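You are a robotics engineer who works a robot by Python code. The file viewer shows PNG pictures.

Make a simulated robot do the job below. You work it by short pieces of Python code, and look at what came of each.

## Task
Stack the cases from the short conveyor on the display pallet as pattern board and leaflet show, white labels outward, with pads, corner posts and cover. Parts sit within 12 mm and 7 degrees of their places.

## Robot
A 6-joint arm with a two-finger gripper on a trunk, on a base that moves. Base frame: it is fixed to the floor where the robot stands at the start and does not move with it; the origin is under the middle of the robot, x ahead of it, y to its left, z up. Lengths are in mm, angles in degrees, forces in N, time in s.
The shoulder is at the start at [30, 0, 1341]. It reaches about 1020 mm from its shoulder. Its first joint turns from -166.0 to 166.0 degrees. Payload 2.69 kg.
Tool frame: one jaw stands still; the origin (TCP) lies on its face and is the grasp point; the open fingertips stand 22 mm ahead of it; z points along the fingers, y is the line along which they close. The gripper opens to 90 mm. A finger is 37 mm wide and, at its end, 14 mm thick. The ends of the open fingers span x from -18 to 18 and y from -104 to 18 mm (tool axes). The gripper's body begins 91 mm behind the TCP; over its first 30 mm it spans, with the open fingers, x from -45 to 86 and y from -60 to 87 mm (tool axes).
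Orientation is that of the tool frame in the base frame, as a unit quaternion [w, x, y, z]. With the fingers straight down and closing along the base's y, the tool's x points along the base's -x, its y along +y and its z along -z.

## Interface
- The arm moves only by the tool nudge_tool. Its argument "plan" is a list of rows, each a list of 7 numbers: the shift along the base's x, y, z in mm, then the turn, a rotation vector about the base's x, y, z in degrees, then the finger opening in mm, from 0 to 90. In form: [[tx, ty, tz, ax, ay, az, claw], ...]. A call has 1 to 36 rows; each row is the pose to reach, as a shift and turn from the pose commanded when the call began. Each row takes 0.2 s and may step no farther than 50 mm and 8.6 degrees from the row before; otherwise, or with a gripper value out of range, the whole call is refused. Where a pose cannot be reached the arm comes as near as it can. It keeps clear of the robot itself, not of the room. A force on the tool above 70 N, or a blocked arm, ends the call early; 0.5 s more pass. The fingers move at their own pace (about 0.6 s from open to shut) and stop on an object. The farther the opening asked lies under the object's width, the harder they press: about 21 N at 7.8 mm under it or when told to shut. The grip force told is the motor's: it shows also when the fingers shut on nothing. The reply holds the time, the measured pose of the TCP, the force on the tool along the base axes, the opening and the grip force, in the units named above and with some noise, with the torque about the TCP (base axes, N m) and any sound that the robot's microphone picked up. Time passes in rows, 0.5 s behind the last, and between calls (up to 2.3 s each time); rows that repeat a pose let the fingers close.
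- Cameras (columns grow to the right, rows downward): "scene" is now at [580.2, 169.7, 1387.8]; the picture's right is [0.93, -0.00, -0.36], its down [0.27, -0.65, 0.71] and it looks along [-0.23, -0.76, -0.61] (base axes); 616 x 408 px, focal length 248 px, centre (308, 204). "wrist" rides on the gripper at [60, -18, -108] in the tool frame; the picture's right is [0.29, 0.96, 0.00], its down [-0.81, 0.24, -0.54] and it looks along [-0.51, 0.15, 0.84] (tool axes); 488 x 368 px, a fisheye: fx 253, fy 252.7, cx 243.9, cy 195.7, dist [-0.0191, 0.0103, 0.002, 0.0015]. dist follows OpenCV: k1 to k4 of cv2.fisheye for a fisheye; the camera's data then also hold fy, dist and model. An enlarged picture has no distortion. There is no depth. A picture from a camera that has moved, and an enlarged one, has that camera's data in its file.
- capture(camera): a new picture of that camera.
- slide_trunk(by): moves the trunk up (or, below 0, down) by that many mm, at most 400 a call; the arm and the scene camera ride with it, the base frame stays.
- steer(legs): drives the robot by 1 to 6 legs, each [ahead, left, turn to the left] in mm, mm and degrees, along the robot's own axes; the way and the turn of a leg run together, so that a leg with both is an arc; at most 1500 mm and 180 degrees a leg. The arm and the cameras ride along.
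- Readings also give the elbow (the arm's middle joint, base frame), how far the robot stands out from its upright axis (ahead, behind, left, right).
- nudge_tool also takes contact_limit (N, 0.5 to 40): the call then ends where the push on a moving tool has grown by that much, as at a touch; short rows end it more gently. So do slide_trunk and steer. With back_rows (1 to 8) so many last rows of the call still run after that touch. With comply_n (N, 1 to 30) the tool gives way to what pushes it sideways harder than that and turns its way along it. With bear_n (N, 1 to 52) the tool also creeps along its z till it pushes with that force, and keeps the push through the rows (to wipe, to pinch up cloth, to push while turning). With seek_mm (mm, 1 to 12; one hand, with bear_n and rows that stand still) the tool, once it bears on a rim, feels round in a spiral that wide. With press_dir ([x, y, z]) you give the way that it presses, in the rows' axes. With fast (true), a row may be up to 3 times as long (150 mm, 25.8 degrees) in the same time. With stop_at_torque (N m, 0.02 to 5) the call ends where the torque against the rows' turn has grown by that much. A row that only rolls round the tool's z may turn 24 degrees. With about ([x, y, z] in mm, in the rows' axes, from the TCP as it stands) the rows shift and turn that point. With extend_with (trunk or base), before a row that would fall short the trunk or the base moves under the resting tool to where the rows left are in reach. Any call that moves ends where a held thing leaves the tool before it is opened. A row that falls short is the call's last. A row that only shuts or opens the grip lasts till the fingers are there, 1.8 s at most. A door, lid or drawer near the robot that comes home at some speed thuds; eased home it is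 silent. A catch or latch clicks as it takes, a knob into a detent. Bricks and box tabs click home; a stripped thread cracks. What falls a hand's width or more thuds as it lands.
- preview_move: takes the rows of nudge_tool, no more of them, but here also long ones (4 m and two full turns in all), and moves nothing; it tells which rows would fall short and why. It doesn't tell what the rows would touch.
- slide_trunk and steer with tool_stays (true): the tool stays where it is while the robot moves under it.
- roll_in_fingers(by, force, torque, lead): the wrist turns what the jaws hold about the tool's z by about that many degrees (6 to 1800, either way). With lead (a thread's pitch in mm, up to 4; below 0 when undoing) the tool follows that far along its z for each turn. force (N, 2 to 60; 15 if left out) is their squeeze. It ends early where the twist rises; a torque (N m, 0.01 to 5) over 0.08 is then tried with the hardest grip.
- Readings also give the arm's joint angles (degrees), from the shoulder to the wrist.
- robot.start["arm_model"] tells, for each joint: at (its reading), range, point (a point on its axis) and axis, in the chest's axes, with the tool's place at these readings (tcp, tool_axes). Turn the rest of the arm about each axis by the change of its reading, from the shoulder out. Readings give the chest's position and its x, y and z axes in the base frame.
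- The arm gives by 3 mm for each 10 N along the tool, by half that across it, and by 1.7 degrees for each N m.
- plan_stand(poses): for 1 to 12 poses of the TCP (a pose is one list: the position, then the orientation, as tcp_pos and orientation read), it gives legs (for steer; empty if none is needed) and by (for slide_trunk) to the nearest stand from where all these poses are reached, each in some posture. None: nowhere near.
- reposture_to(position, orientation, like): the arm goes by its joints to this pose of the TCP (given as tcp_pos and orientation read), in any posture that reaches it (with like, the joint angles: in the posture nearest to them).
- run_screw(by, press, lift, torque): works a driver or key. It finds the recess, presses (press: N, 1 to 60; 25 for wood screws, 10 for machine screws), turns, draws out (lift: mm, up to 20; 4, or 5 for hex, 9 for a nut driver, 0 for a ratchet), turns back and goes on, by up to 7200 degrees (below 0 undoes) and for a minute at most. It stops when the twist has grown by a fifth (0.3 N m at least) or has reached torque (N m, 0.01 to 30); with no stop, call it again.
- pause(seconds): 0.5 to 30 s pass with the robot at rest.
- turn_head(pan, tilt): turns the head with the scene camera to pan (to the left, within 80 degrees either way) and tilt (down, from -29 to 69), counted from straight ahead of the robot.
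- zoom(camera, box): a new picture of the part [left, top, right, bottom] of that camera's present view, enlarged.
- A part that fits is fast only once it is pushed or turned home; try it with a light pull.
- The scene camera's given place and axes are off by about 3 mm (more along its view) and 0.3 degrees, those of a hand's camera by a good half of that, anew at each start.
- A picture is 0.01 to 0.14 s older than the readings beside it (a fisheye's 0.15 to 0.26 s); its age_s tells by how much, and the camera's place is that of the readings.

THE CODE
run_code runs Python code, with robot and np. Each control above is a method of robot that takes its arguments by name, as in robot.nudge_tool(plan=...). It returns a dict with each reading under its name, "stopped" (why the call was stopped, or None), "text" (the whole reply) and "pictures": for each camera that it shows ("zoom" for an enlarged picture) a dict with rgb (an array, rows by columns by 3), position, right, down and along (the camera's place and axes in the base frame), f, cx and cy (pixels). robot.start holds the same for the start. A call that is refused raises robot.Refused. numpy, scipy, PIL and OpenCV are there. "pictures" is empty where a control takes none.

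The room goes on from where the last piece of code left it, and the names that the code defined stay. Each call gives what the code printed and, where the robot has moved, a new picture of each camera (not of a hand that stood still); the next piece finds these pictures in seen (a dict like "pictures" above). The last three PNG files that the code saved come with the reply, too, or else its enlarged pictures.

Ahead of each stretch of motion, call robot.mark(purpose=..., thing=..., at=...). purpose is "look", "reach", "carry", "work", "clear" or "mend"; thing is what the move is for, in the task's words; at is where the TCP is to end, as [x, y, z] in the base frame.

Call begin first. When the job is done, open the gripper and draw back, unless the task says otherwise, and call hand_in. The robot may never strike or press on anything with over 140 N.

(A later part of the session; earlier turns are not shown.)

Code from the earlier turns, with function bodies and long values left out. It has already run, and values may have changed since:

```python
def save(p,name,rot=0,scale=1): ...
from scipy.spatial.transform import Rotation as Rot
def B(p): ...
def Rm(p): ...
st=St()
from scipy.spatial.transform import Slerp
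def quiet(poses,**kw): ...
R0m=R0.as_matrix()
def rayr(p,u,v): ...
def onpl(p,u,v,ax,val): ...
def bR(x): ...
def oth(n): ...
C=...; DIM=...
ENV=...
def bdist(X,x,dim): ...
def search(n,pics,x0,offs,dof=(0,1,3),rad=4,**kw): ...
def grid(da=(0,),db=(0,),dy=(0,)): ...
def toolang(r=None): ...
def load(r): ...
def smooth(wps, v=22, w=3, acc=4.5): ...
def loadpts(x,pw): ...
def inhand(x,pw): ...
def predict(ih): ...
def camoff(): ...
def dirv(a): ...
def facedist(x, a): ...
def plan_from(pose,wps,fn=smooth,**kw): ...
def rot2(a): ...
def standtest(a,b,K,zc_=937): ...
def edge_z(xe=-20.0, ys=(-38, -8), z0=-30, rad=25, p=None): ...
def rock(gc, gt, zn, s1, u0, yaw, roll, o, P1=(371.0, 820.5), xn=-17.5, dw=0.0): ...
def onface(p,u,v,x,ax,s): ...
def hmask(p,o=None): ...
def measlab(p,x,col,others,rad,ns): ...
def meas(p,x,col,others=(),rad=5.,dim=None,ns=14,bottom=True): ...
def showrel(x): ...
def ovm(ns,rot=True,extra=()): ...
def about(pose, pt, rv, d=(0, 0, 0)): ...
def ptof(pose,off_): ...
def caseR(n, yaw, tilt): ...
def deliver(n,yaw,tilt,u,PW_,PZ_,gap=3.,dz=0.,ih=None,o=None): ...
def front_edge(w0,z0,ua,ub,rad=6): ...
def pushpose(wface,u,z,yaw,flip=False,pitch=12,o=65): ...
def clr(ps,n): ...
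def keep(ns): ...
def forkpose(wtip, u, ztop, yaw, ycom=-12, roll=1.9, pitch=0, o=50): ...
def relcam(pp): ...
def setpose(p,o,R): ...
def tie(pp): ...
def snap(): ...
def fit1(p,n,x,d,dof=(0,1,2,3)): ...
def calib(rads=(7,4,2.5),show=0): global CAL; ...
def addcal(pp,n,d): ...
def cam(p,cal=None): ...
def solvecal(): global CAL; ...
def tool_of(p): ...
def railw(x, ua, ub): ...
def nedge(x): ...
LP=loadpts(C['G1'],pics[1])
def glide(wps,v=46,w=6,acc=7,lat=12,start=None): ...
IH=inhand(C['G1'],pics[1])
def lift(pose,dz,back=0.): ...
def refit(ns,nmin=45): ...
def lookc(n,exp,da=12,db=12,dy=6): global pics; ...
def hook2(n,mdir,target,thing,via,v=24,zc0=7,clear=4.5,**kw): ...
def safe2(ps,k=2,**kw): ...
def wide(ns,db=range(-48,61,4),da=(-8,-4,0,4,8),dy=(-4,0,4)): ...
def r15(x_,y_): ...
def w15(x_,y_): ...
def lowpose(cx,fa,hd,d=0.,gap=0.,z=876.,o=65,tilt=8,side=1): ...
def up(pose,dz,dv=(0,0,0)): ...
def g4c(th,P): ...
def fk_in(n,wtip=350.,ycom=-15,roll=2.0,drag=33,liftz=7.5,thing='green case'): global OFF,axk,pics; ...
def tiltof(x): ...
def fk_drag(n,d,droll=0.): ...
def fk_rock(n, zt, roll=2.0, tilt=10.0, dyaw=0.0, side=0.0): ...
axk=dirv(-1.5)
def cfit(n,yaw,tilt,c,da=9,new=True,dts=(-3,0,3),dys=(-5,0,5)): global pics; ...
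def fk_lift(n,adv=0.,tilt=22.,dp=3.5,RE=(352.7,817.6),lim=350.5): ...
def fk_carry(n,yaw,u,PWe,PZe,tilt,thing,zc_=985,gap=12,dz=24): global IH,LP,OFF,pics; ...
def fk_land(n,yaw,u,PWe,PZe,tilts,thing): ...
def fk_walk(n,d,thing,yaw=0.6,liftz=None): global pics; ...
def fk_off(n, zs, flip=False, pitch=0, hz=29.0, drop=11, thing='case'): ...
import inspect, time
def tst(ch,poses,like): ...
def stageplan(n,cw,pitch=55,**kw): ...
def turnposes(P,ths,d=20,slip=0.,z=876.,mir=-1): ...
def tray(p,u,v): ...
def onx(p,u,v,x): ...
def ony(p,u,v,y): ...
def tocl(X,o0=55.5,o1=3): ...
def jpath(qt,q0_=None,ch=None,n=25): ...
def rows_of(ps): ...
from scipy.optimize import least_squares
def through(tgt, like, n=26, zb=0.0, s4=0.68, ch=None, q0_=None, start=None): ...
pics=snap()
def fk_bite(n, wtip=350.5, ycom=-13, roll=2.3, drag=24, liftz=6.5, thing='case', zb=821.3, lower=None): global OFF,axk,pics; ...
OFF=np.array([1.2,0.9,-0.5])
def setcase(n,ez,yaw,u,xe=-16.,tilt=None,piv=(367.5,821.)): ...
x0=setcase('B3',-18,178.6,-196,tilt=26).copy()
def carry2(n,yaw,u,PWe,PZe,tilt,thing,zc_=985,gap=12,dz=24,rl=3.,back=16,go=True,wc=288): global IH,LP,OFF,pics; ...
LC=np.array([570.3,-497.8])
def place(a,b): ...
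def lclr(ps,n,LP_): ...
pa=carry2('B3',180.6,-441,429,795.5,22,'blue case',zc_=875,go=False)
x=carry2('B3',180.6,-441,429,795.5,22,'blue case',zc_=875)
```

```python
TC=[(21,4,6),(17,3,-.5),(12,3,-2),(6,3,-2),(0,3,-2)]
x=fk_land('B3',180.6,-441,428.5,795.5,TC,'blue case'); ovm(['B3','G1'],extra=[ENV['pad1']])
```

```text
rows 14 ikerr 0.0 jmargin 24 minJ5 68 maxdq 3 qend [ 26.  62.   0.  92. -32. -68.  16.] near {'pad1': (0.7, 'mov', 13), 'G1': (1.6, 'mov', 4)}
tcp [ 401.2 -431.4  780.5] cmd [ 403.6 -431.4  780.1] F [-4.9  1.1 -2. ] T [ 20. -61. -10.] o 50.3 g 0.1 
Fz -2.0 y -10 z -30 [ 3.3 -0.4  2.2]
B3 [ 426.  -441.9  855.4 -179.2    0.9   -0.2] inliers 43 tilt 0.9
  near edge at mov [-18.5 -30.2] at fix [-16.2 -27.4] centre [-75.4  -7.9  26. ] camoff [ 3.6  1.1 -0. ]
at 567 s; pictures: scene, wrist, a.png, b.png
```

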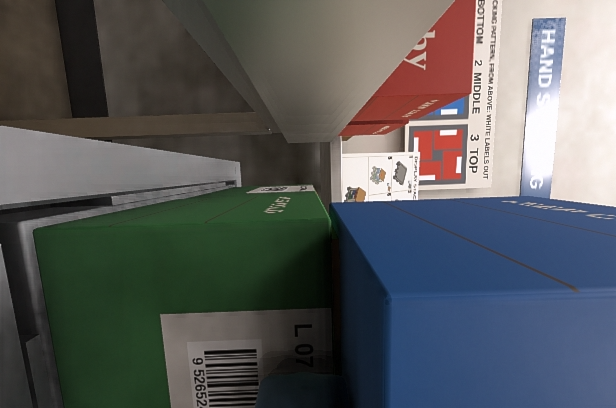

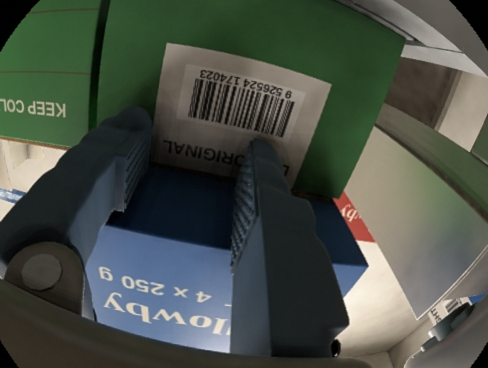

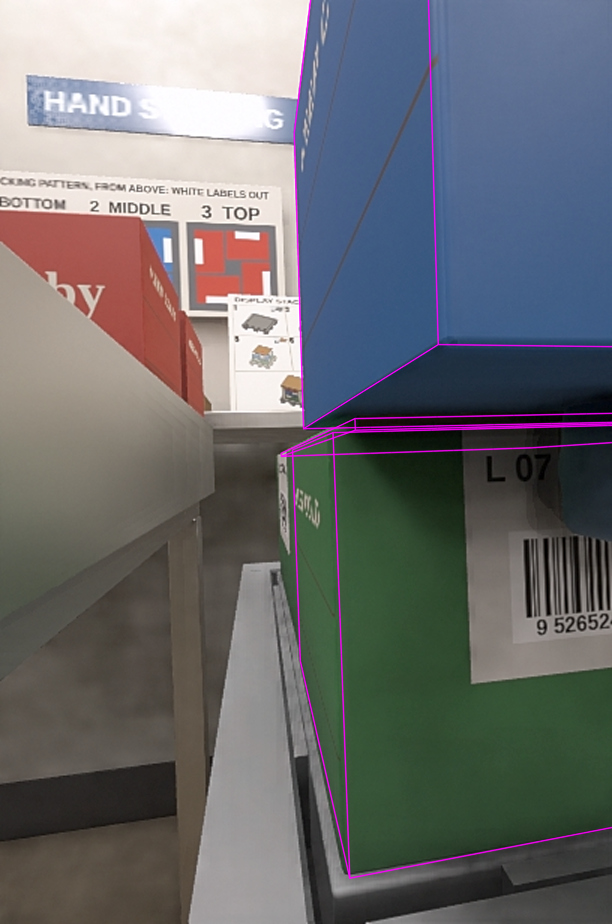

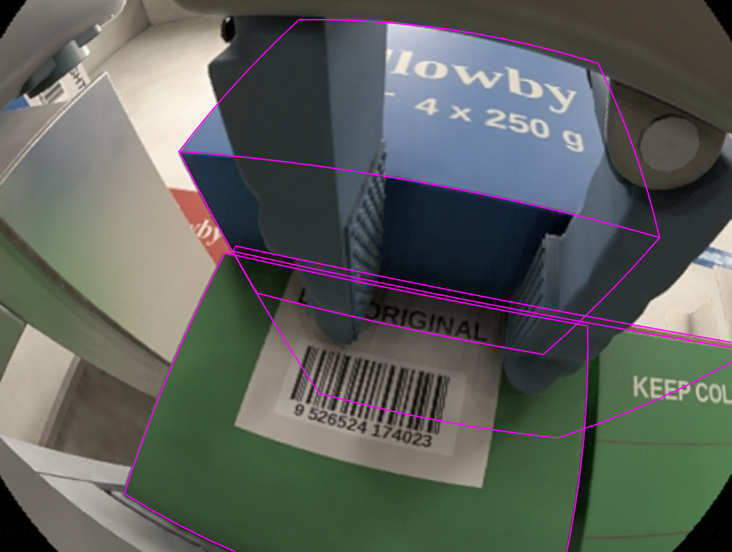

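```python
z1=robot.zoom(camera='wrist',box=[0,115,70,165])['pictures']['zoom']; z3=robot.zoom(camera='scene',box=[295,180,375,260])['pictures']['zoom']
save(z1,'z0.png',rot=180,scale=1.3); save(z3,'z2.png',rot=90,scale=1.3)
```

```text
at 567 s; pictures: z0.png, z2.png
```

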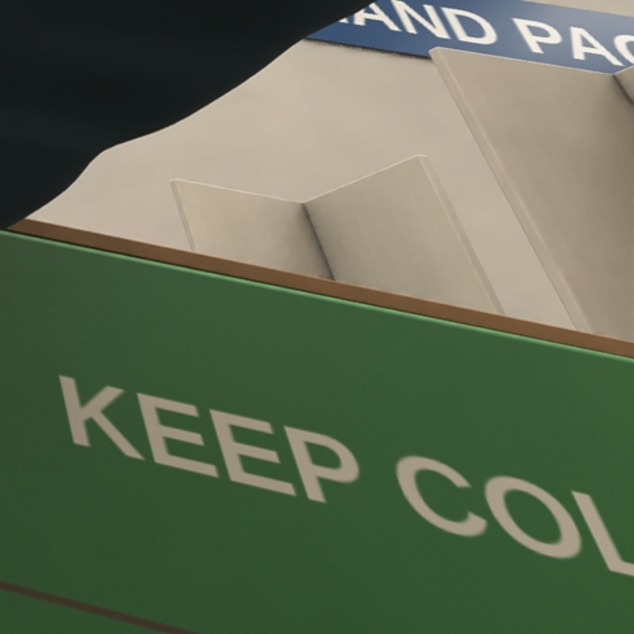

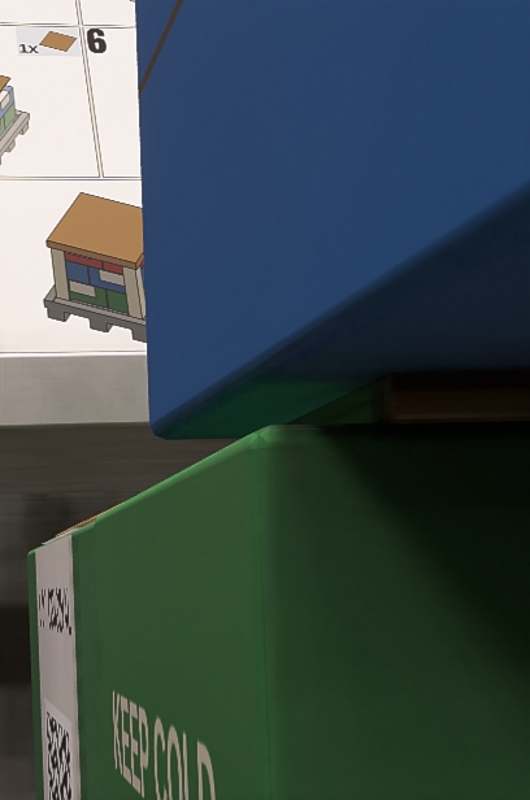

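```python
def zpt(z,x_,y_,rot,sc):
    H,W=z['rgb'].shape[:2]; x_,y_=(x_+.5)/sc-.5,(y_+.5)/sc-.5
    return (W-1-y_,x_) if rot==90 else (W-1-x_,H-1-y_) if rot==180 else (x_,y_)
print('pad corner',onpl(z3,*zpt(z3,388,378,90,1.3),1,-365.7),'green corner',onpl(z3,*zpt(z3,268,435,90,1.3),1,-358.5))
x=fk_walk('B3',20,'blue case'); ovm(['B3','G1'],extra=[ENV['pad1']])
z1=robot.zoom(camera='wrist',box=[0,115,70,165])['pictures']['zoom']; z3=robot.zoom(camera='scene',box=[280,180,360,260])['pictures']['zoom']
save(z1,'z0.png',rot=180,scale=1.3); save(z3,'z2.png',rot=90,scale=1.3)
```

```text
pad corner [ 425.4 -365.7  796.5] green corner [ 424.7 -358.5  793.3]
tcp [ 382.  -433.2  779.4] cmd [ 382.5 -431.6  780.7] F [ 0.1  0.8 -0.5] T [ -5. -44. -30.] o 50.3 g 0.1 
Fz -0.5 y 0 z 0 [-18.91163382941844, -14.411633829418442] expected -7.411633829418442
tcp [ 401.6 -432.   784.9] cmd [ 403.  -431.4  787.3] F [-0.9 -0.8 -6.8] T [ 76. 153. -40.] o 50.2 g 0.5 
Fz -6.8 y -11 z 23 [3.1 0.4 2.5]
B3 [ 445.4 -442.   859.6  177.5   -2.9   -0.1] inliers 46 tilt -2.9
  near edge at mov [-20.6 -18.2] at fix [-18.  -11.9] centre [-74.4  -8.6  43.7] camoff [2.3 1.3 1.4]
at 570 s; pictures: scene, wrist, b.png, z0.png, z2.png
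```

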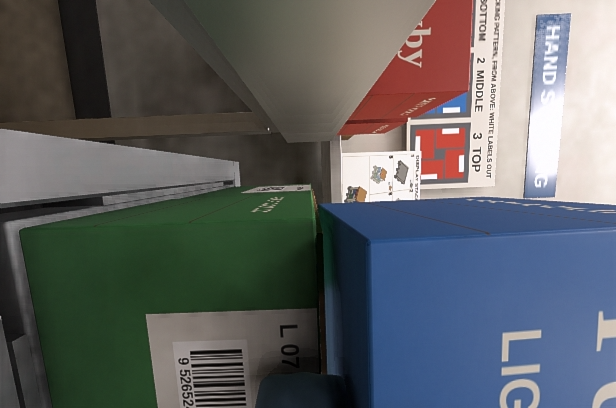

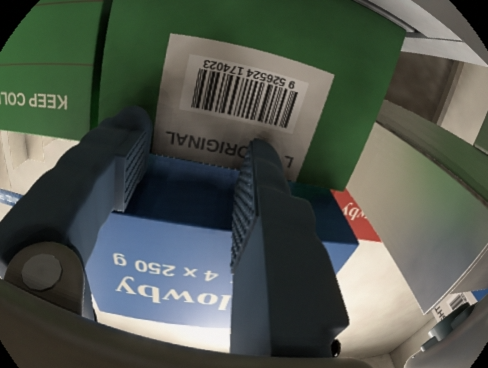

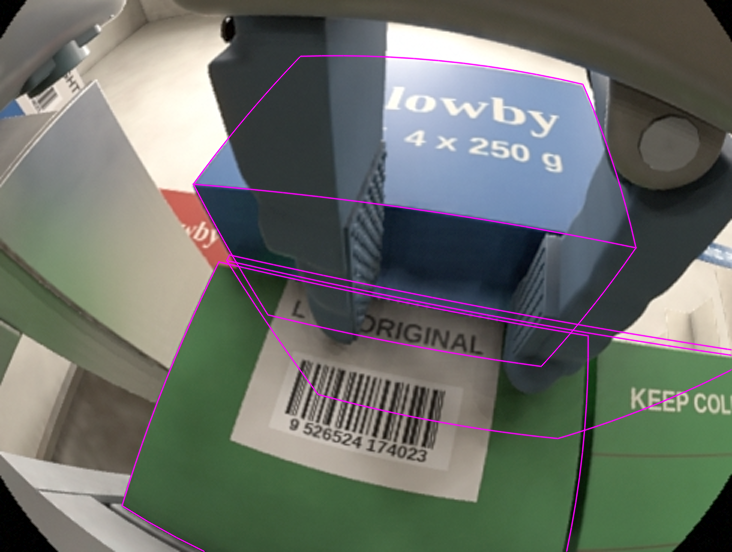

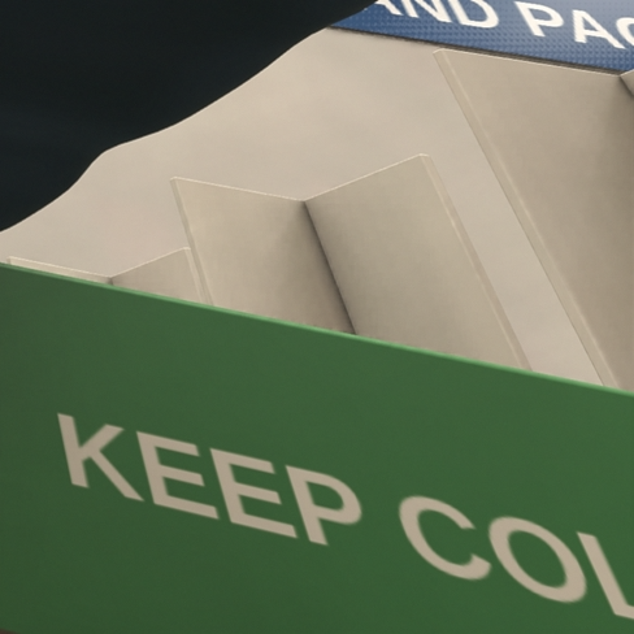

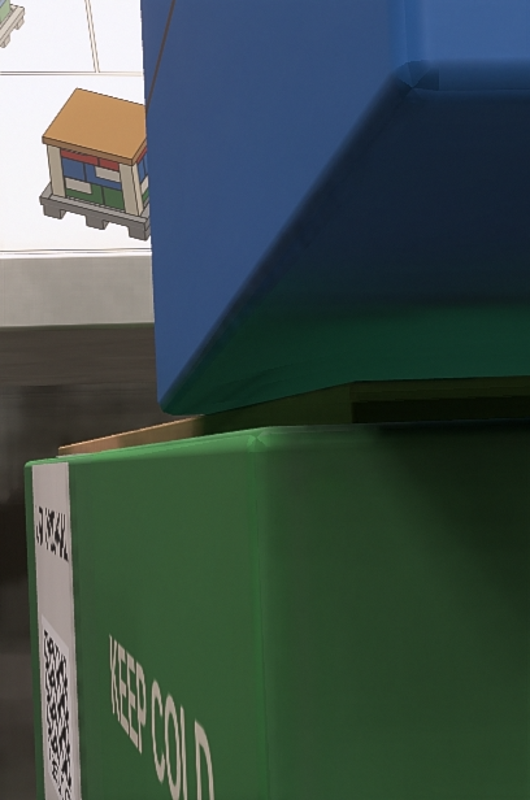

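```python
print('pad corner',onpl(z3,*zpt(z3,352,382,90,1.3),1,-365.7),'green corner',onpl(z3,*zpt(z3,257,437,90,1.3),1,-358.5))
cur=(st.p,st.R,st.o); w1=up(cur,-11,[-2,0,0])
robot.mark(purpose='clear',thing='blue case',at=list(map(float,w1[0]))); r=quiet(smooth([w1],v=6,acc=4)+[w1]); print(load(r))
pics=snap(); x=search('B3',pics,np.array([443,-442,853.8,177.5,0,0]),grid((-3,0,3),(-3,0,3)),dof=(0,1,2,3,4,5)); showrel(x); print(tiltof(x)); ovm(['B3','G1'],extra=[ENV['pad1']])
z3=robot.zoom(camera='scene',box=[300,180,380,260])['pictures']['zoom']; save(z3,'z2.png',rot=90,scale=1.3)
```

```text
pad corner [ 433.7 -365.7  797. ] green corner [ 427.6 -358.5  793.8]
tcp [ 400.  -431.5  775.6] cmd [ 401.  -431.4  776.3] F [-0.   0.5  0.5] T [-17.  11.   0.] o 49.9 g 0.0 
Fz 0.5 y 0 z 0
B3 [ 440.7 -441.6  855.5  177.3    0.1   -0.1] n [33, 15] med 0.1 inl 1.0
  near edge at mov [-22.3 -17.7] at fix [-19.9 -11.1] centre [-79.  -10.1  41.5] camoff [ 2.6 -0.6 -0.6]
0.08232826768189656
at 572 s; pictures: scene, wrist, a.png, b.png, z2.png
```

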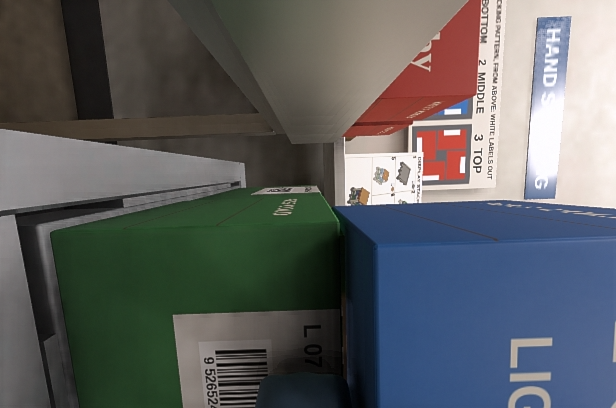

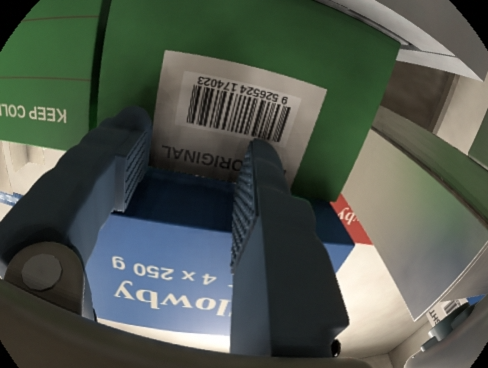

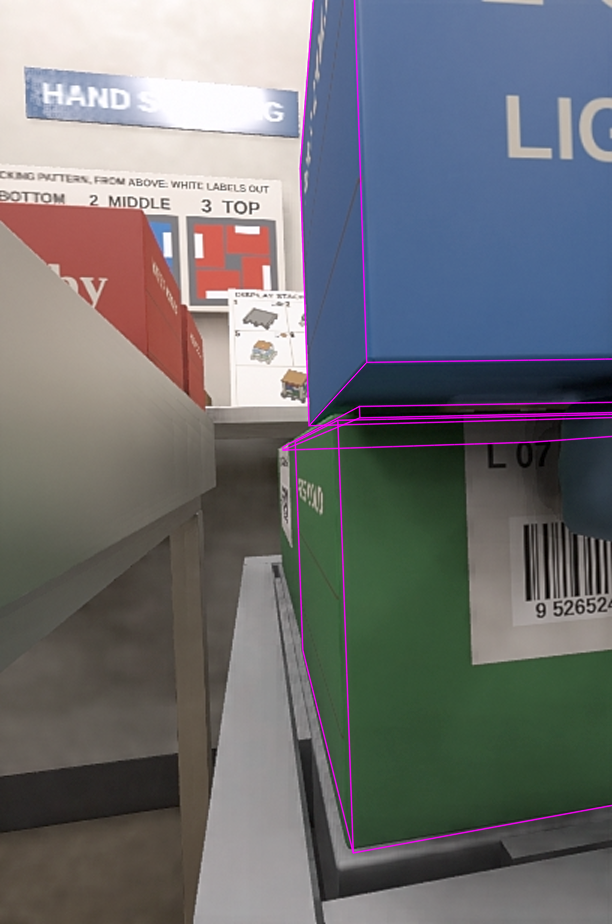

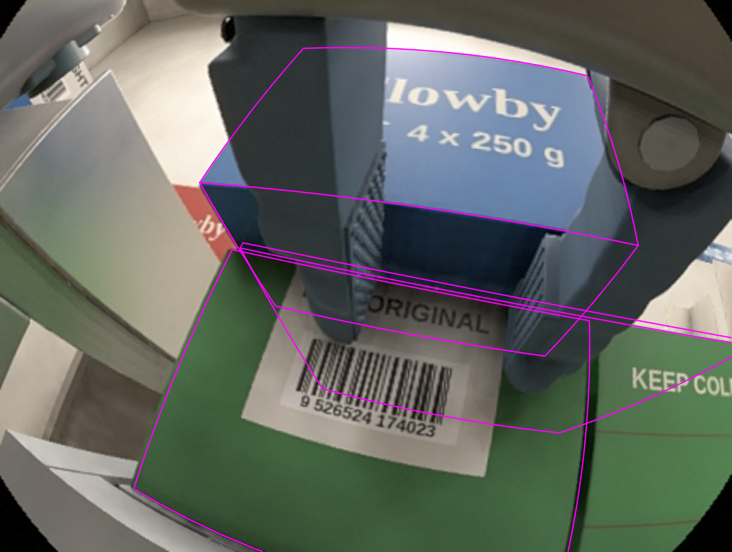

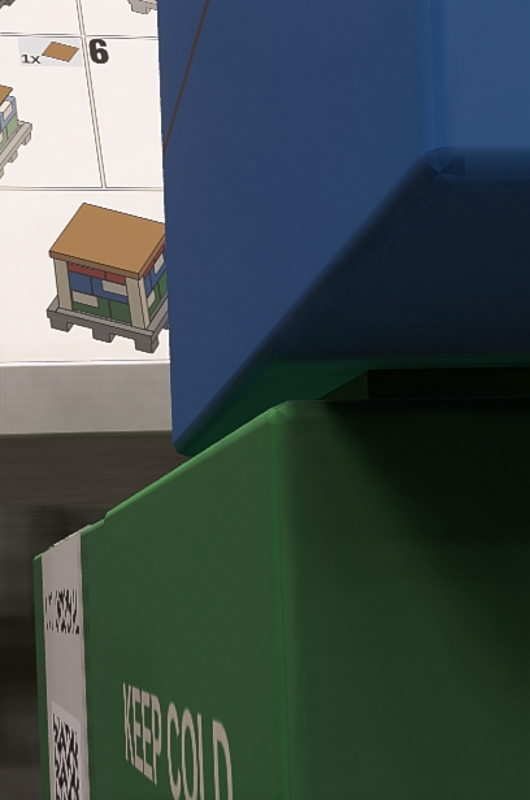

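```python
ENV['pad1']=(np.array([571.,-499,794,0.7,0,0]),np.array([270.,270.,3.])); C['B3'][4:]=0; C['B3'][2]=853.8
OFF=np.array([1.9,0.5,-0.8]); x=C['B1']; print(x); cur=(st.p,st.R,st.o)
pre=forkpose(284,x[1],821-9,3.4,ycom=-14,roll=2.0)
pa=glide([up(cur,-1,[-60,0,0]),(B([285,-375,782]),pre[1],50),(B([255,-200,790]),pre[1],50),pre],v=44,acc=8); safe2(pa,1,thr=25,lim=2); print(clr(pa,'B3'))
robot.mark(purpose='reach',thing='lengthwise blue case at the rail',at=list(map(float,pre[0]))); r=quiet(pa)
pics=snap(); OFF=camoff(); print(OFF)
for n in ('B1','B2'): search(n,pics,C[n],grid((-6,-3,0,3,6),(-6,-3,0,3,6),(-2,0,2)),dof=(0,1,2,3))
ovm(['B1','B2','B3'])
```

```text
[376.1 -54.1 879.6  90.6   0.    0. ]
rows 17 ikerr 0.0 jmargin 16 minJ5 69 maxdq 6 qend [-20.  51.   0. 126.  16. -87.   1.] near {'pad1': (24.4, 'mov', 0), 'G1': (19.7, 'mov', 0), 'B1': (11.9, 'fix', 16), 'B3': (1.1, 'fix', 0)}
Traceback (most recent call last):
  File "code262", line 4, in <module>
    pa=glide([up(cur,-1,[-60,0,0]),(B([285,-375,782]),pre[1],50),(B([255,-200,790]),pre[1],50),pre],v=44,acc=8); safe2(pa,1,thr=25,lim=2); print(clr(pa,'B3'))
                                                                                                                 ~~~~~^^^^^^^^^^^^^^^^^^^
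  File "code153", line 4, in safe2
    return safe(ps[k:],ch=CH,q=q,**kw)
  File "code81", line 21, in safe
    if c['err']>1 or c['jm']<1.5 or c['j5']<10 or c['dq']>25 or bad: raise RuntimeError('path check failed')
                                                                     ^^^^^^^^^^^^^^^^^^^^^^^^^^^^^^^^^^^^^^^
RuntimeError: path check failed
at 572 s; pictures: none, as the robot has not moved
```

```python
pa=glide([up(cur,-4,[-14,0,0]),up(cur,-5,[-65,0,0]),(B([285,-375,780]),pre[1],50),(B([255,-200,790]),pre[1],50),pre],v=44,acc=8); print(clr(pa,'B3')); safe2(pa,1,thr=25,lim=2)
robot.mark(purpose='reach',thing='lengthwise blue case at the rail',at=list(map(float,pre[0]))); r=quiet(pa)
pics=snap(); OFF=camoff(); print(OFF)
for n in ('B1','B2'): search(n,pics,C[n],grid((-6,-3,0,3,6),(-6,-3,0,3,6),(-2,0,2)),dof=(0,1,2,3))
ovm(['B1','B2','B3'])
```

```text
[1, 4, 5, 17, 33, 52, 74, 93, 104, 114, 134, 163, 195, 223, 245, 261, 270, 274]
rows 17 ikerr 0.0 jmargin 16 minJ5 70 maxdq 7 qend [-20.  51.   0. 126.  16. -87.   1.] near {'pad1': (24.9, 'fix', 0), 'G1': (20.1, 'mov', 0), 'B1': (11.9, 'fix', 16), 'B3': (4.6, 'fix', 0)}
tcp [260.  -42.3 795.1] cmd [261.8 -42.9 794.5] F [-0.3  0.4  0.2] T [  8.  31. -30.] o 49.9 g 0.1 
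[ 2.9  0.  -1.2]
B1 [375.8 -54.3 880.   90.1   0.    0. ] n [27, 8] med 0.17 inl 1.0
B2 [386.2  84.2 878.9   0.8   0.    0. ] n [46, 31] med 0.14 inl 1.0
at 577 s; pictures: scene, wrist, a.png, b.png
```

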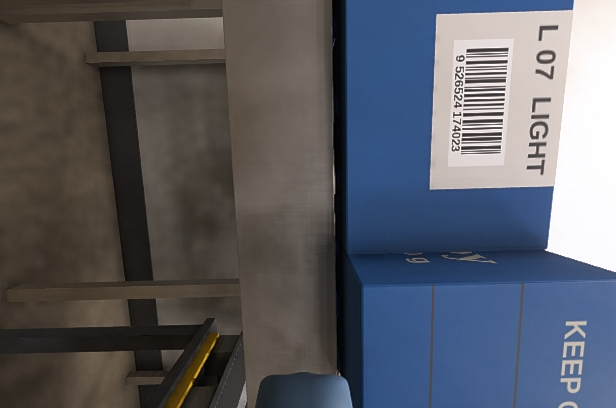

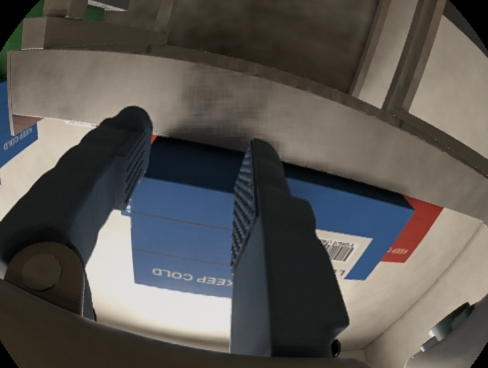

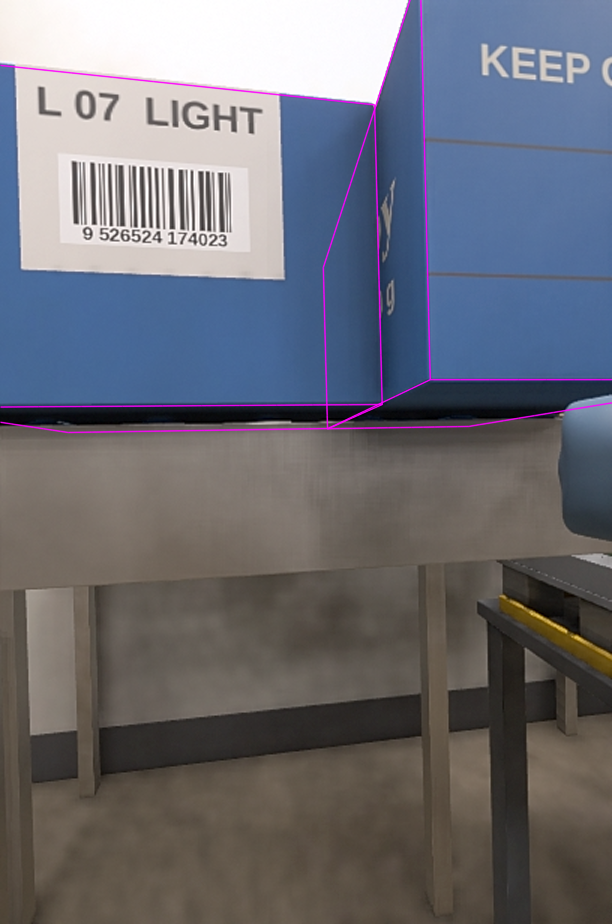

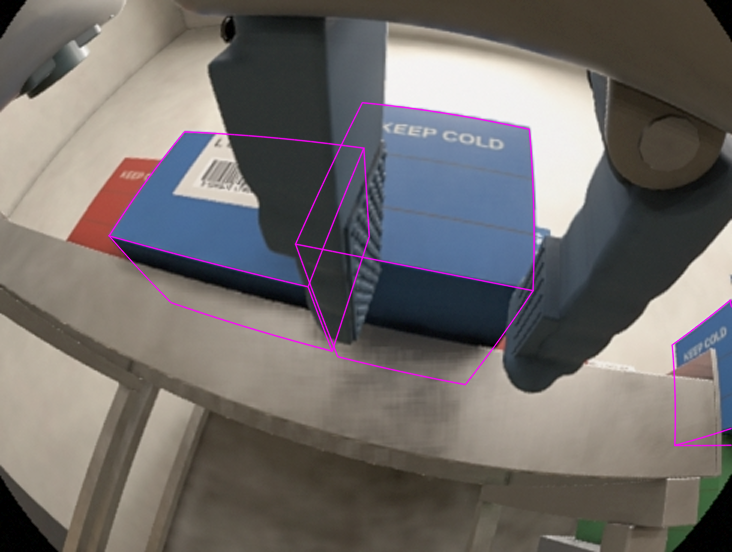

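```python
def fk_in2(n,wtip=348.8,ycom=-14,roll=2.0,drag=20,liftz=6.,pitch=-4.,thing='case'):
    global OFF,pics,axk
    x=C[n].copy(); OFF=camoff(); zb=x[2]-DIM[2]/2; y0=(x[3]+45)%90-45; axk=dirv(y0); u_=x[1]+(wtip+30-x[0])*np.tan(np.radians(y0))
    p1=forkpose(wtip,u_,zb-6.5,y0+2.8,ycom=ycom,roll=roll,pitch=pitch); p2=up(p1,6.5+liftz,-axk*.5); p3=up(p2,0,-axk*drag)
    pa=glide([p1],v=30,acc=8); pb=plan_from(pa[-1],[p2],v=7,acc=5); pc=plan_from(pb[-1],[p3],v=8,acc=3)
    robot.mark(purpose='reach',thing=thing+' at the rail',at=list(map(float,p1[0]))); r=quiet(pa)
    if np.linalg.norm(r['force'])>4: raise RuntimeError('touch')
    robot.mark(purpose='carry',thing=thing,at=list(map(float,p3[0]))); r=quiet(pb+[pb[-1]]+pc); print(load(r),toolang())
    Rc=caseR(n,x[3],-2.5); x0=np.r_[x[:3]-axk*(drag*.85-2.5)+[0,0,3.5],Rot.from_matrix(Rc).as_euler('ZYX',degrees=True)]
    pics=snap(); x=search(n,pics,x0,grid(range(-9,10,3),(-3,0,3),(-3,0,3)),dof=(0,1,2,3,4,5)); showrel(x); print('bottom centre w',round(x[0]+58*np.sin(np.radians(tiltof(x))),1)); return x
x=fk_in2('B1',drag=20.5,thing='blue case'); ovm(['B1','B2'])
```

```text
tcp [327.5 -42.7 796.5] cmd [328.8 -43.1 795.7] F [-0.2  0.2  0.8] T [ -3. -22. -20.] o 49.9 g 0.1 
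tcp [307.6 -41.8 807.8] cmd [307.8 -43.2 808.2] F [ 1.5  0.2 -6.8] T [ 29. 172.  50.] o 49.9 g 0.0 
Fz -6.8 y -4 z 25 [ 3.2 -3.5  1.9]
B1 [349.  -53.5 882.7  89.   -0.1   1.4] n [13] med 0.01 inl 1.0
  near edge at mov [-24.  -43.8] at fix [-21.7 -39.1] centre [-73.3 -10.5  46.7] camoff [ 1.5 -0.3  1.1]
bottom centre w 347.7
at 581 s; pictures: scene, wrist, a.png, b.png
```

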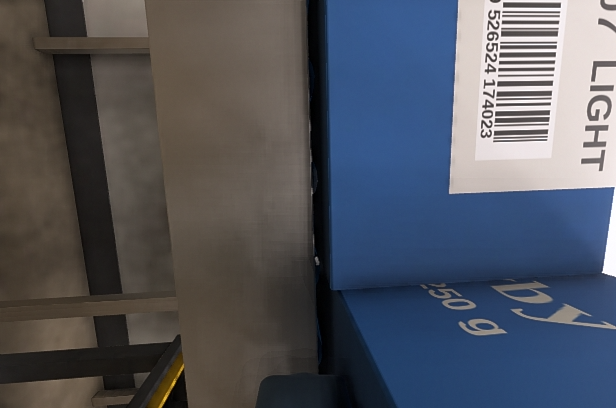

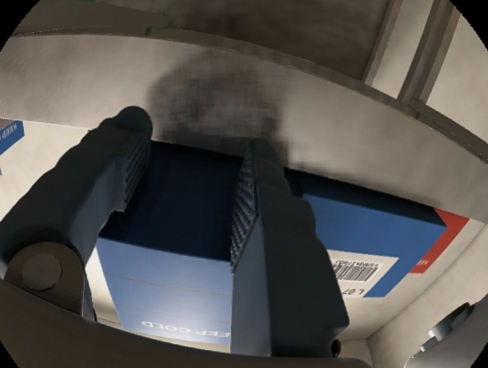

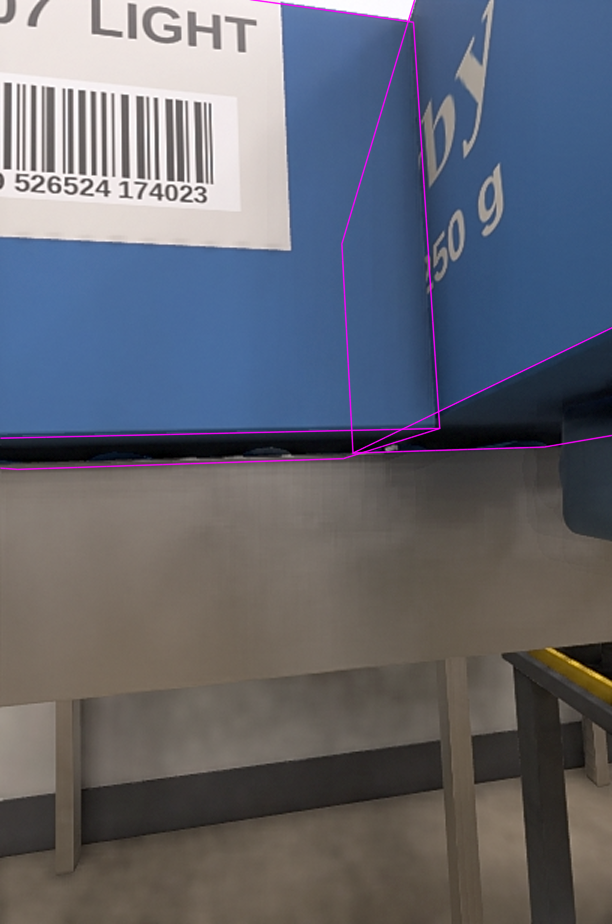

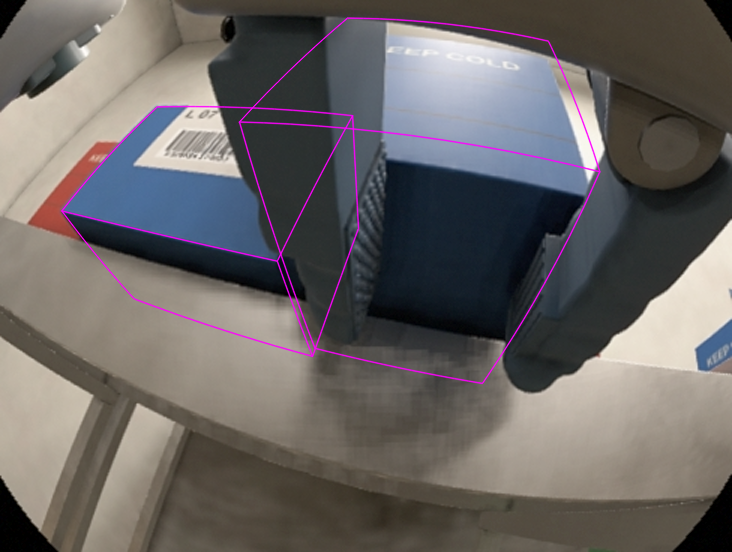

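```python
ez=edge_z(xe=-21.,z0=-30,rad=15); print(ez)
x0=setcase('B1',np.mean(ez)+1.5,90,-54,xe=-20.5,tilt=-2.).copy()
x=search('B1',pics,x0,grid((-1,0,1),(-1,0,1)),dof=(0,1,2,3,4,5)); showrel(x); print(tiltof(x),x[0]+58*np.sin(np.radians(tiltof(x)))); ovm(['B1'])
```

```text
[-34.0, -31.0]
N [273.8 -38.5 825.8] tilt -2.0 [358.  -54.  881.1  90.    0.    2. ]
  near edge at mov [-22.9 -34.6] at fix [-20.5 -31. ] centre [-71.2 -11.6  55.6] camoff [ 1.5 -0.3  1.1]
B1 [346.4 -50.  881.   86.3  -0.3   0.2] n [10] med 0.03 inl 1.0
  near edge at mov [-20.8 -48.2] at fix [-18.4 -40.4] centre [-71.6  -7.   44.2] camoff [ 1.5 -0.3  1.1]
-0.20709090535772687 346.236174552201
at 581 s; pictures: a.png, b.png
```

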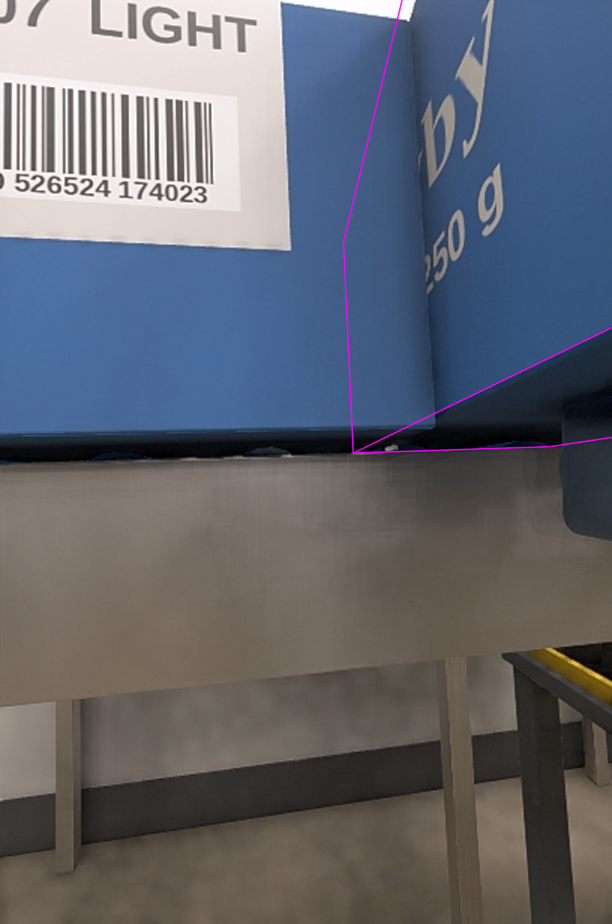

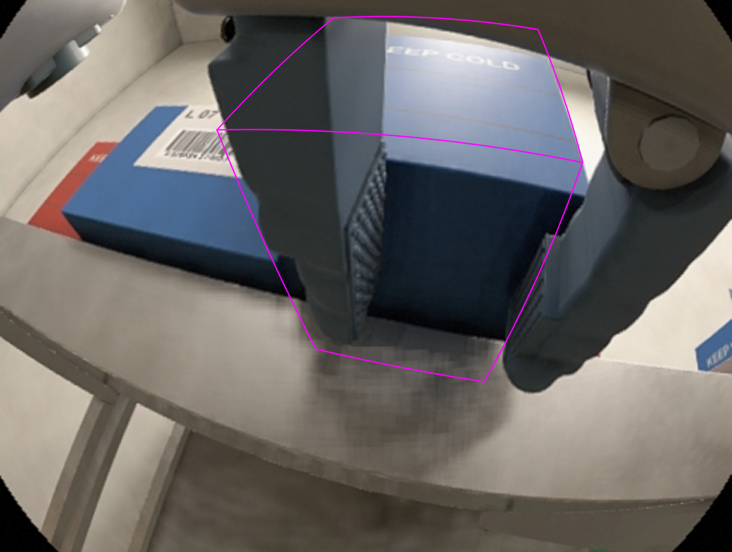

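```python
def fk_rock2(n,zt,roll=2.0,tilt=10.,dyaw=0.,side=0.,lim=351.):
    global pics
    x=C[n]; hd=facedist(x,180)[0]; cw=x[0]+58*np.sin(np.radians(tiltof(x))); assert cw<360
    e=nedge(x)(7); cur=(st.p,st.R,st.o); Nw=ptof(cur,[-15.4,7,e[2]]); ta=toolang(); co=camoff(); s1=367.5-(Nw[0]-co[0])
    dz0=Nw[2]-(821+co[2]); dz1=s1*np.sin(np.radians(tilt-1.5)); adv=e[2]-zt; dp=-5-ta[1]
    for it in range(2):
        w1=about(cur,Nw,axk*(roll-ta[2]),[0,0,-dz0-1]); N1=Nw+[0,0,-dz0-1]; w2=about(w1,N1,[0,dp*.6,dyaw],[.6,0,-dz1*.8])
        w3=about(w2,N1+[0,0,-dz1*.8],[0,dp*.4,0],dirv(ta[0]+dyaw-3)*adv+dirv(90)*side+[0,0,-dz1*.2+adv*.07])
        lead=max(ptof(w3,[15,7,24.5])[0],ptof(w3,[16,-57,21.2])[0]); 
        if lead>lim: adv-=lead-lim
    print('adv',round(adv,1),'lead',round(lead,1))
    pa=smooth([w1,w2],v=7,w=2,acc=4); pb=plan_from(pa[-1],[w3],v=8,acc=4); r=quiet(pa+pb); print(load(r),toolang())
    pics=snap(); xe=-19.7 if hd>60 else -16.; ez=edge_z(xe=xe,z0=e[2]-adv,rad=16); print('edge',ez,'expected',e[2]-adv)
    return setcase(n,ez[1]+(ez[1]-ez[0])/2,(x[3]),x[1],xe=xe)
C['B1']=x0; C['B1'][3]=90
x=fk_rock2('B1',-51); ovm(['B1'])
```

```text
adv 16.6 lead 351.0
tcp [325.1 -43.  796. ] cmd [325.3 -43.1 795.9] F [-1.3 -0.1 -1.1] T [ -51. -134.   30.] o 49.9 g 0.2 
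Fz -1.1 y 47 z -122 [ 3.3 -5.4  2. ]
edge [-48.29919516529736, -45.79919516529736] expected -47.54919516529736
N [276.5 -39.7 810.6] tilt 6.5 [351.7 -54.  877.8  90.    0.   -6.5]
  near edge at mov [-22.3 -48.2] at fix [-19.7 -44.5] centre [-80.2  -9.5  35.7] camoff [2.3 0.2 0.9]
at 583 s; pictures: scene, wrist, a.png, b.png
```

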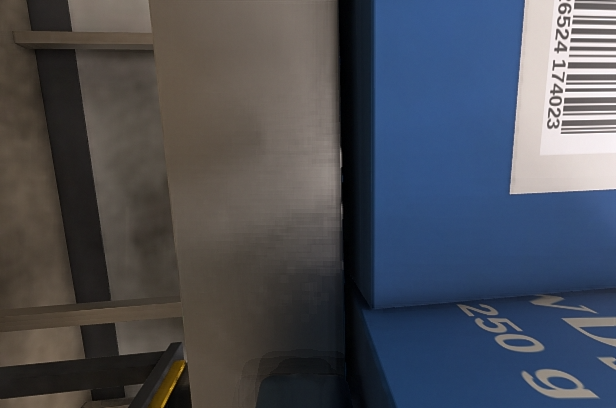

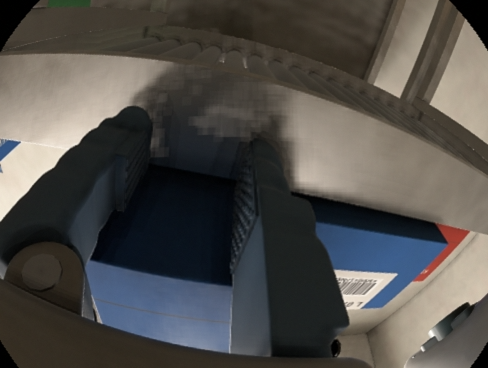

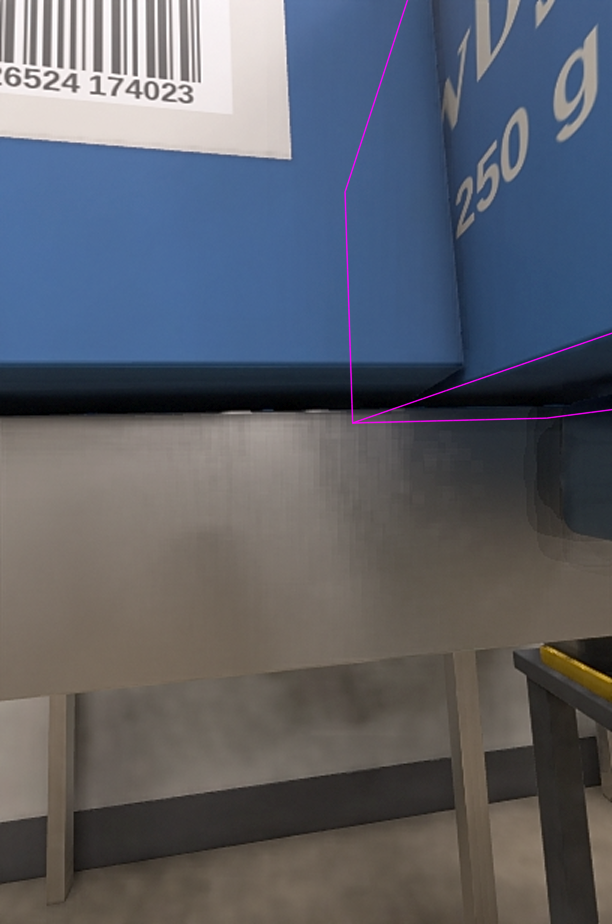

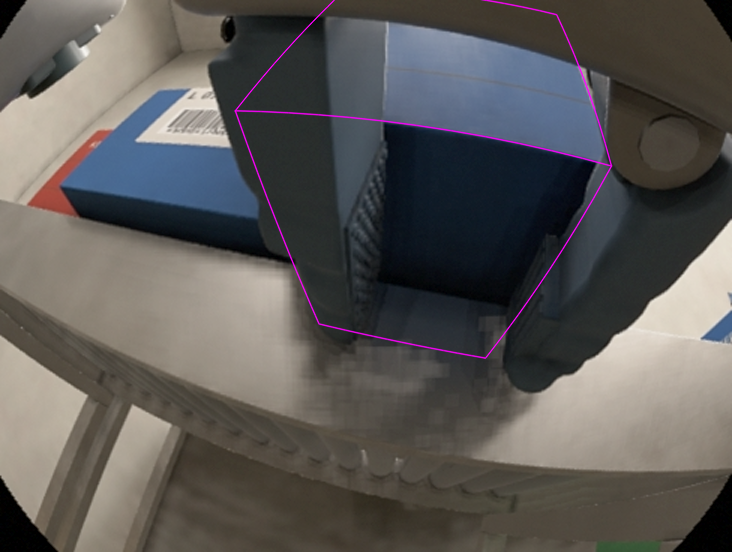

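```python
robot.mark(purpose='carry',thing='blue case',at=list(map(float,B([390,-573,810]))))
x=fk_lift('B1',adv=0,tilt=22.); ez=edge_z(z0=-46,xe=-19.7,rad=18); print(ez); ovm(['B1','B2'])
```

```text
shift [ -6.1   0.  -26.2]
rows 13 ikerr 0.0 jmargin 5 minJ5 86 maxdq 3 qend [ -16.   66.    0.  107.   12. -110.   -1.] near {}
tcp [309.4 -43.1 801.8] cmd [310.7 -43.1 804.6] F [  0.    0.3 -10.8] T [123. -68.   0.] o 49.9 g 0.1 
Fz -10.8 y -11 z -6 [  3.5 -26.5   0.6]
B1 [292.3 -52.1 875.1  87.7  -2.2 -23. ] inliers 22 tilt 23.1
  near edge at mov [-21.1 -73. ] at fix [-19.7 -66. ] centre [-73.1  -7.   18.5] camoff [2.8 0.1 3. ]
[-57.25, -53.5]
at 586 s; pictures: scene, wrist, a.png, b.png
```

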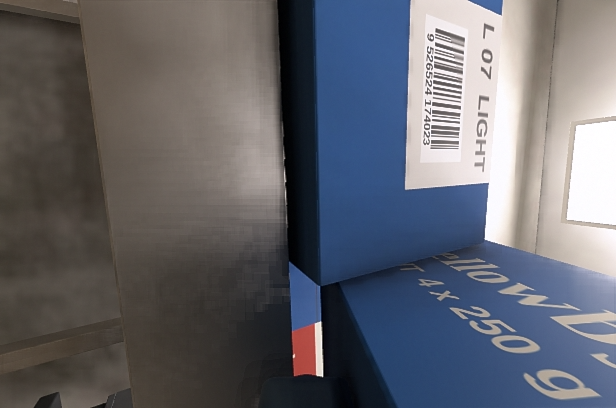

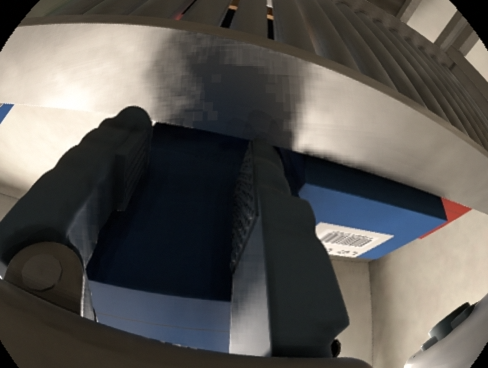

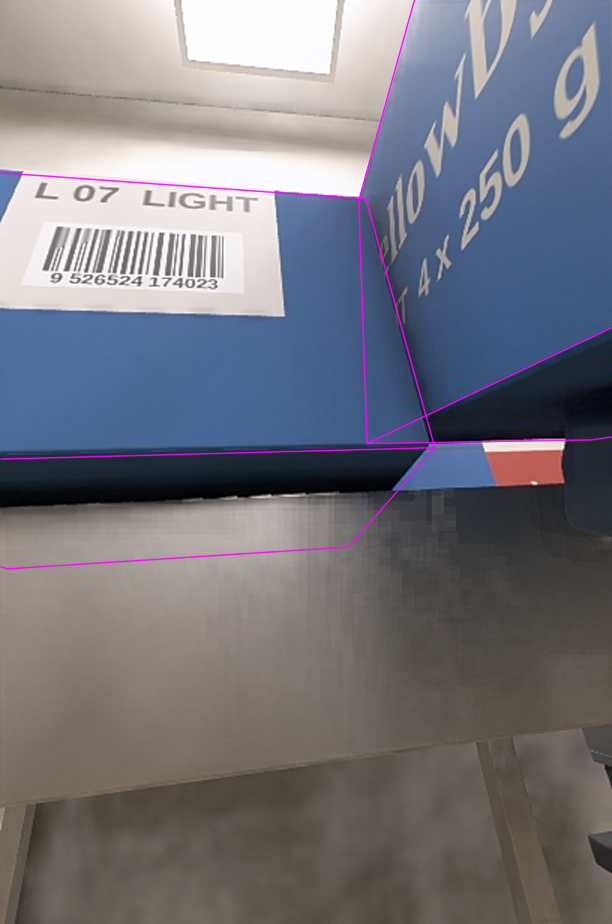

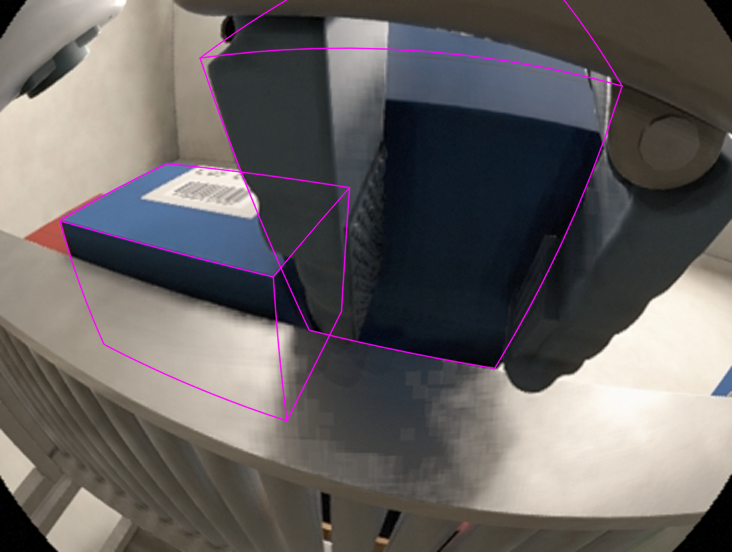

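```python
x0=setcase('B1',-51.8,89.3,-54,xe=-19.7,tilt=23.2).copy(); ovm(['B1'])
print([len(meas(p,x0,'B',oth('B1'),3)) for p in pics],[len(meas(p,x0,'B',(),3)) for p in pics])
```

```text
N [252.4 -39.9 796. ] tilt 23.2 [304.9 -54.  882.   89.3   0.  -23.2]
  near edge at mov [-22.6 -56. ] at fix [-19.7 -51.8] centre [-73.7  -9.7  32.8] camoff [2.8 0.1 3. ]
[7, 4] [13, 5]
at 586 s; pictures: a.png, b.png
```

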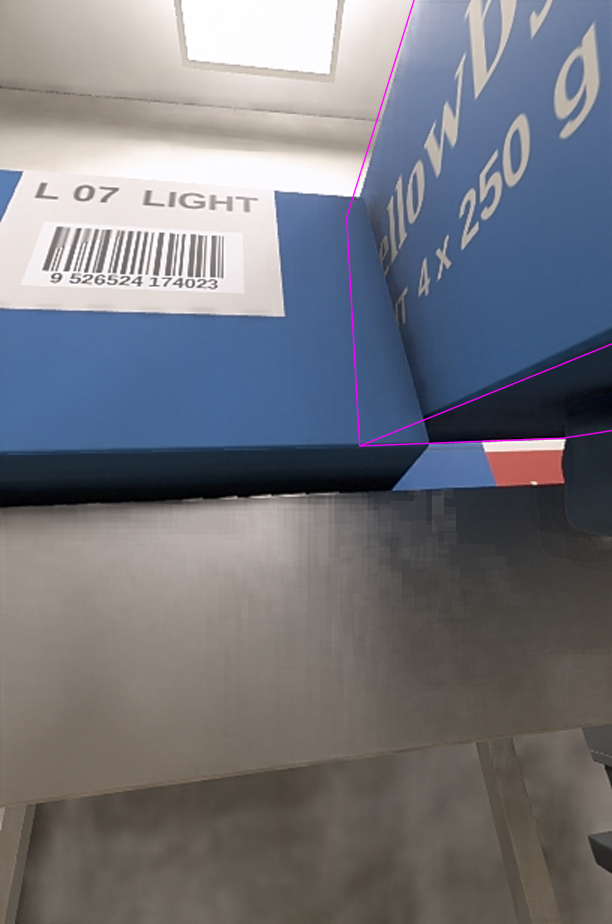

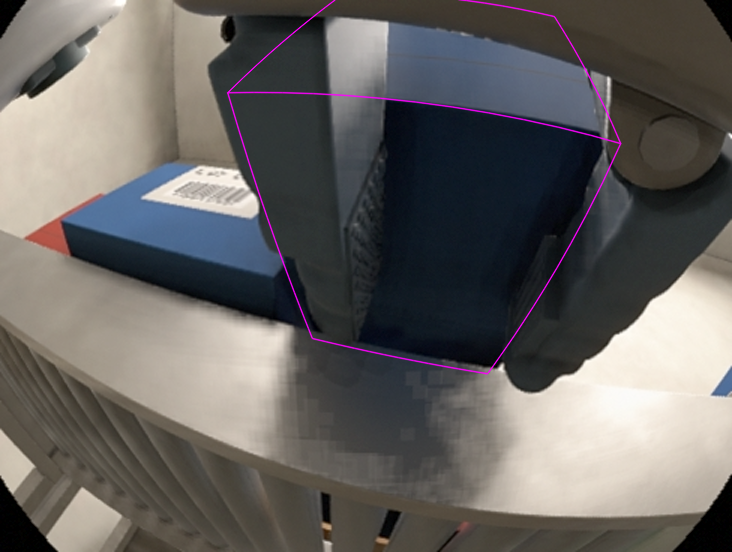

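```python
def mfit(n,obs,x0=None,pr=(.05,.05,.05,.15,.15,.3)):
    # obs: (camera 0/1, edge, [(x,y) in the turned 1.5x pictures]); edge = two letters of n/f (near, far), l/r, b/t
    x0=np.array(C[n] if x0 is None else x0,float); k=np.round(x0[3]/90); A=Rot.from_euler('z',-90*k,degrees=True).as_matrix()
    h=np.abs(A.T@(DIM/2)); sg={'n':(0,-1),'f':(0,1),'r':(1,-1),'l':(1,1),'b':(2,-1),'t':(2,1)}
    def res(x):
        Rr=bR(x)@A; out=[]
        for ci,ed,pts in obs:
            v=np.zeros(3)
            for ch_ in ed: v[sg[ch_][0]]=sg[ch_][1]*h[sg[ch_][0]]
            fr=[i for i in range(3) if v[i]==0][0]; P0=x[:3]+Rr@v; D=Rr[:,fr]
            for q in pts:
                o,d=rayr(pics[ci],*((r15 if ci==0 else w15)(*q))); nn=np.cross(d,D); out.append((P0-o)@nn/np.linalg.norm(nn))
        return np.array(out)
    s=least_squares(lambda x:np.r_[res(x),(x-x0)*pr],x0); C[n]=s.x; print(n,s.x,'res',res(s.x).round(1),'tilt',round(tiltof(s.x),1)); showrel(s.x); return s.x
x=mfit('B1',[(0,'bl',[(428,415),(611,332)]),(0,'tl',[(365,198),(414,0)]),(0,'fb',[(440,440),(560,438)]),(1,'nb',[(390,100),(598,132)]),(1,'nr',[(589,72),(600,120)]),(1,'fb',[(470,362),(498,367)])]); ovm(['B1'])
```

```text
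B1 [301.  -53.4 879.   85.8  -3.1 -25.4] res [ 0.1 -1.1  0.4 -0.7  1.5  1.6  0.1  1.5 -1.4  0.6 -1.8 -1.4] tilt 25.6
  near edge at mov [-17.1 -63. ] at fix [-15.6 -53.7] centre [-72.8  -8.9  27.9] camoff [2.8 0.1 3. ]
at 586 s; pictures: a.png, b.png
```

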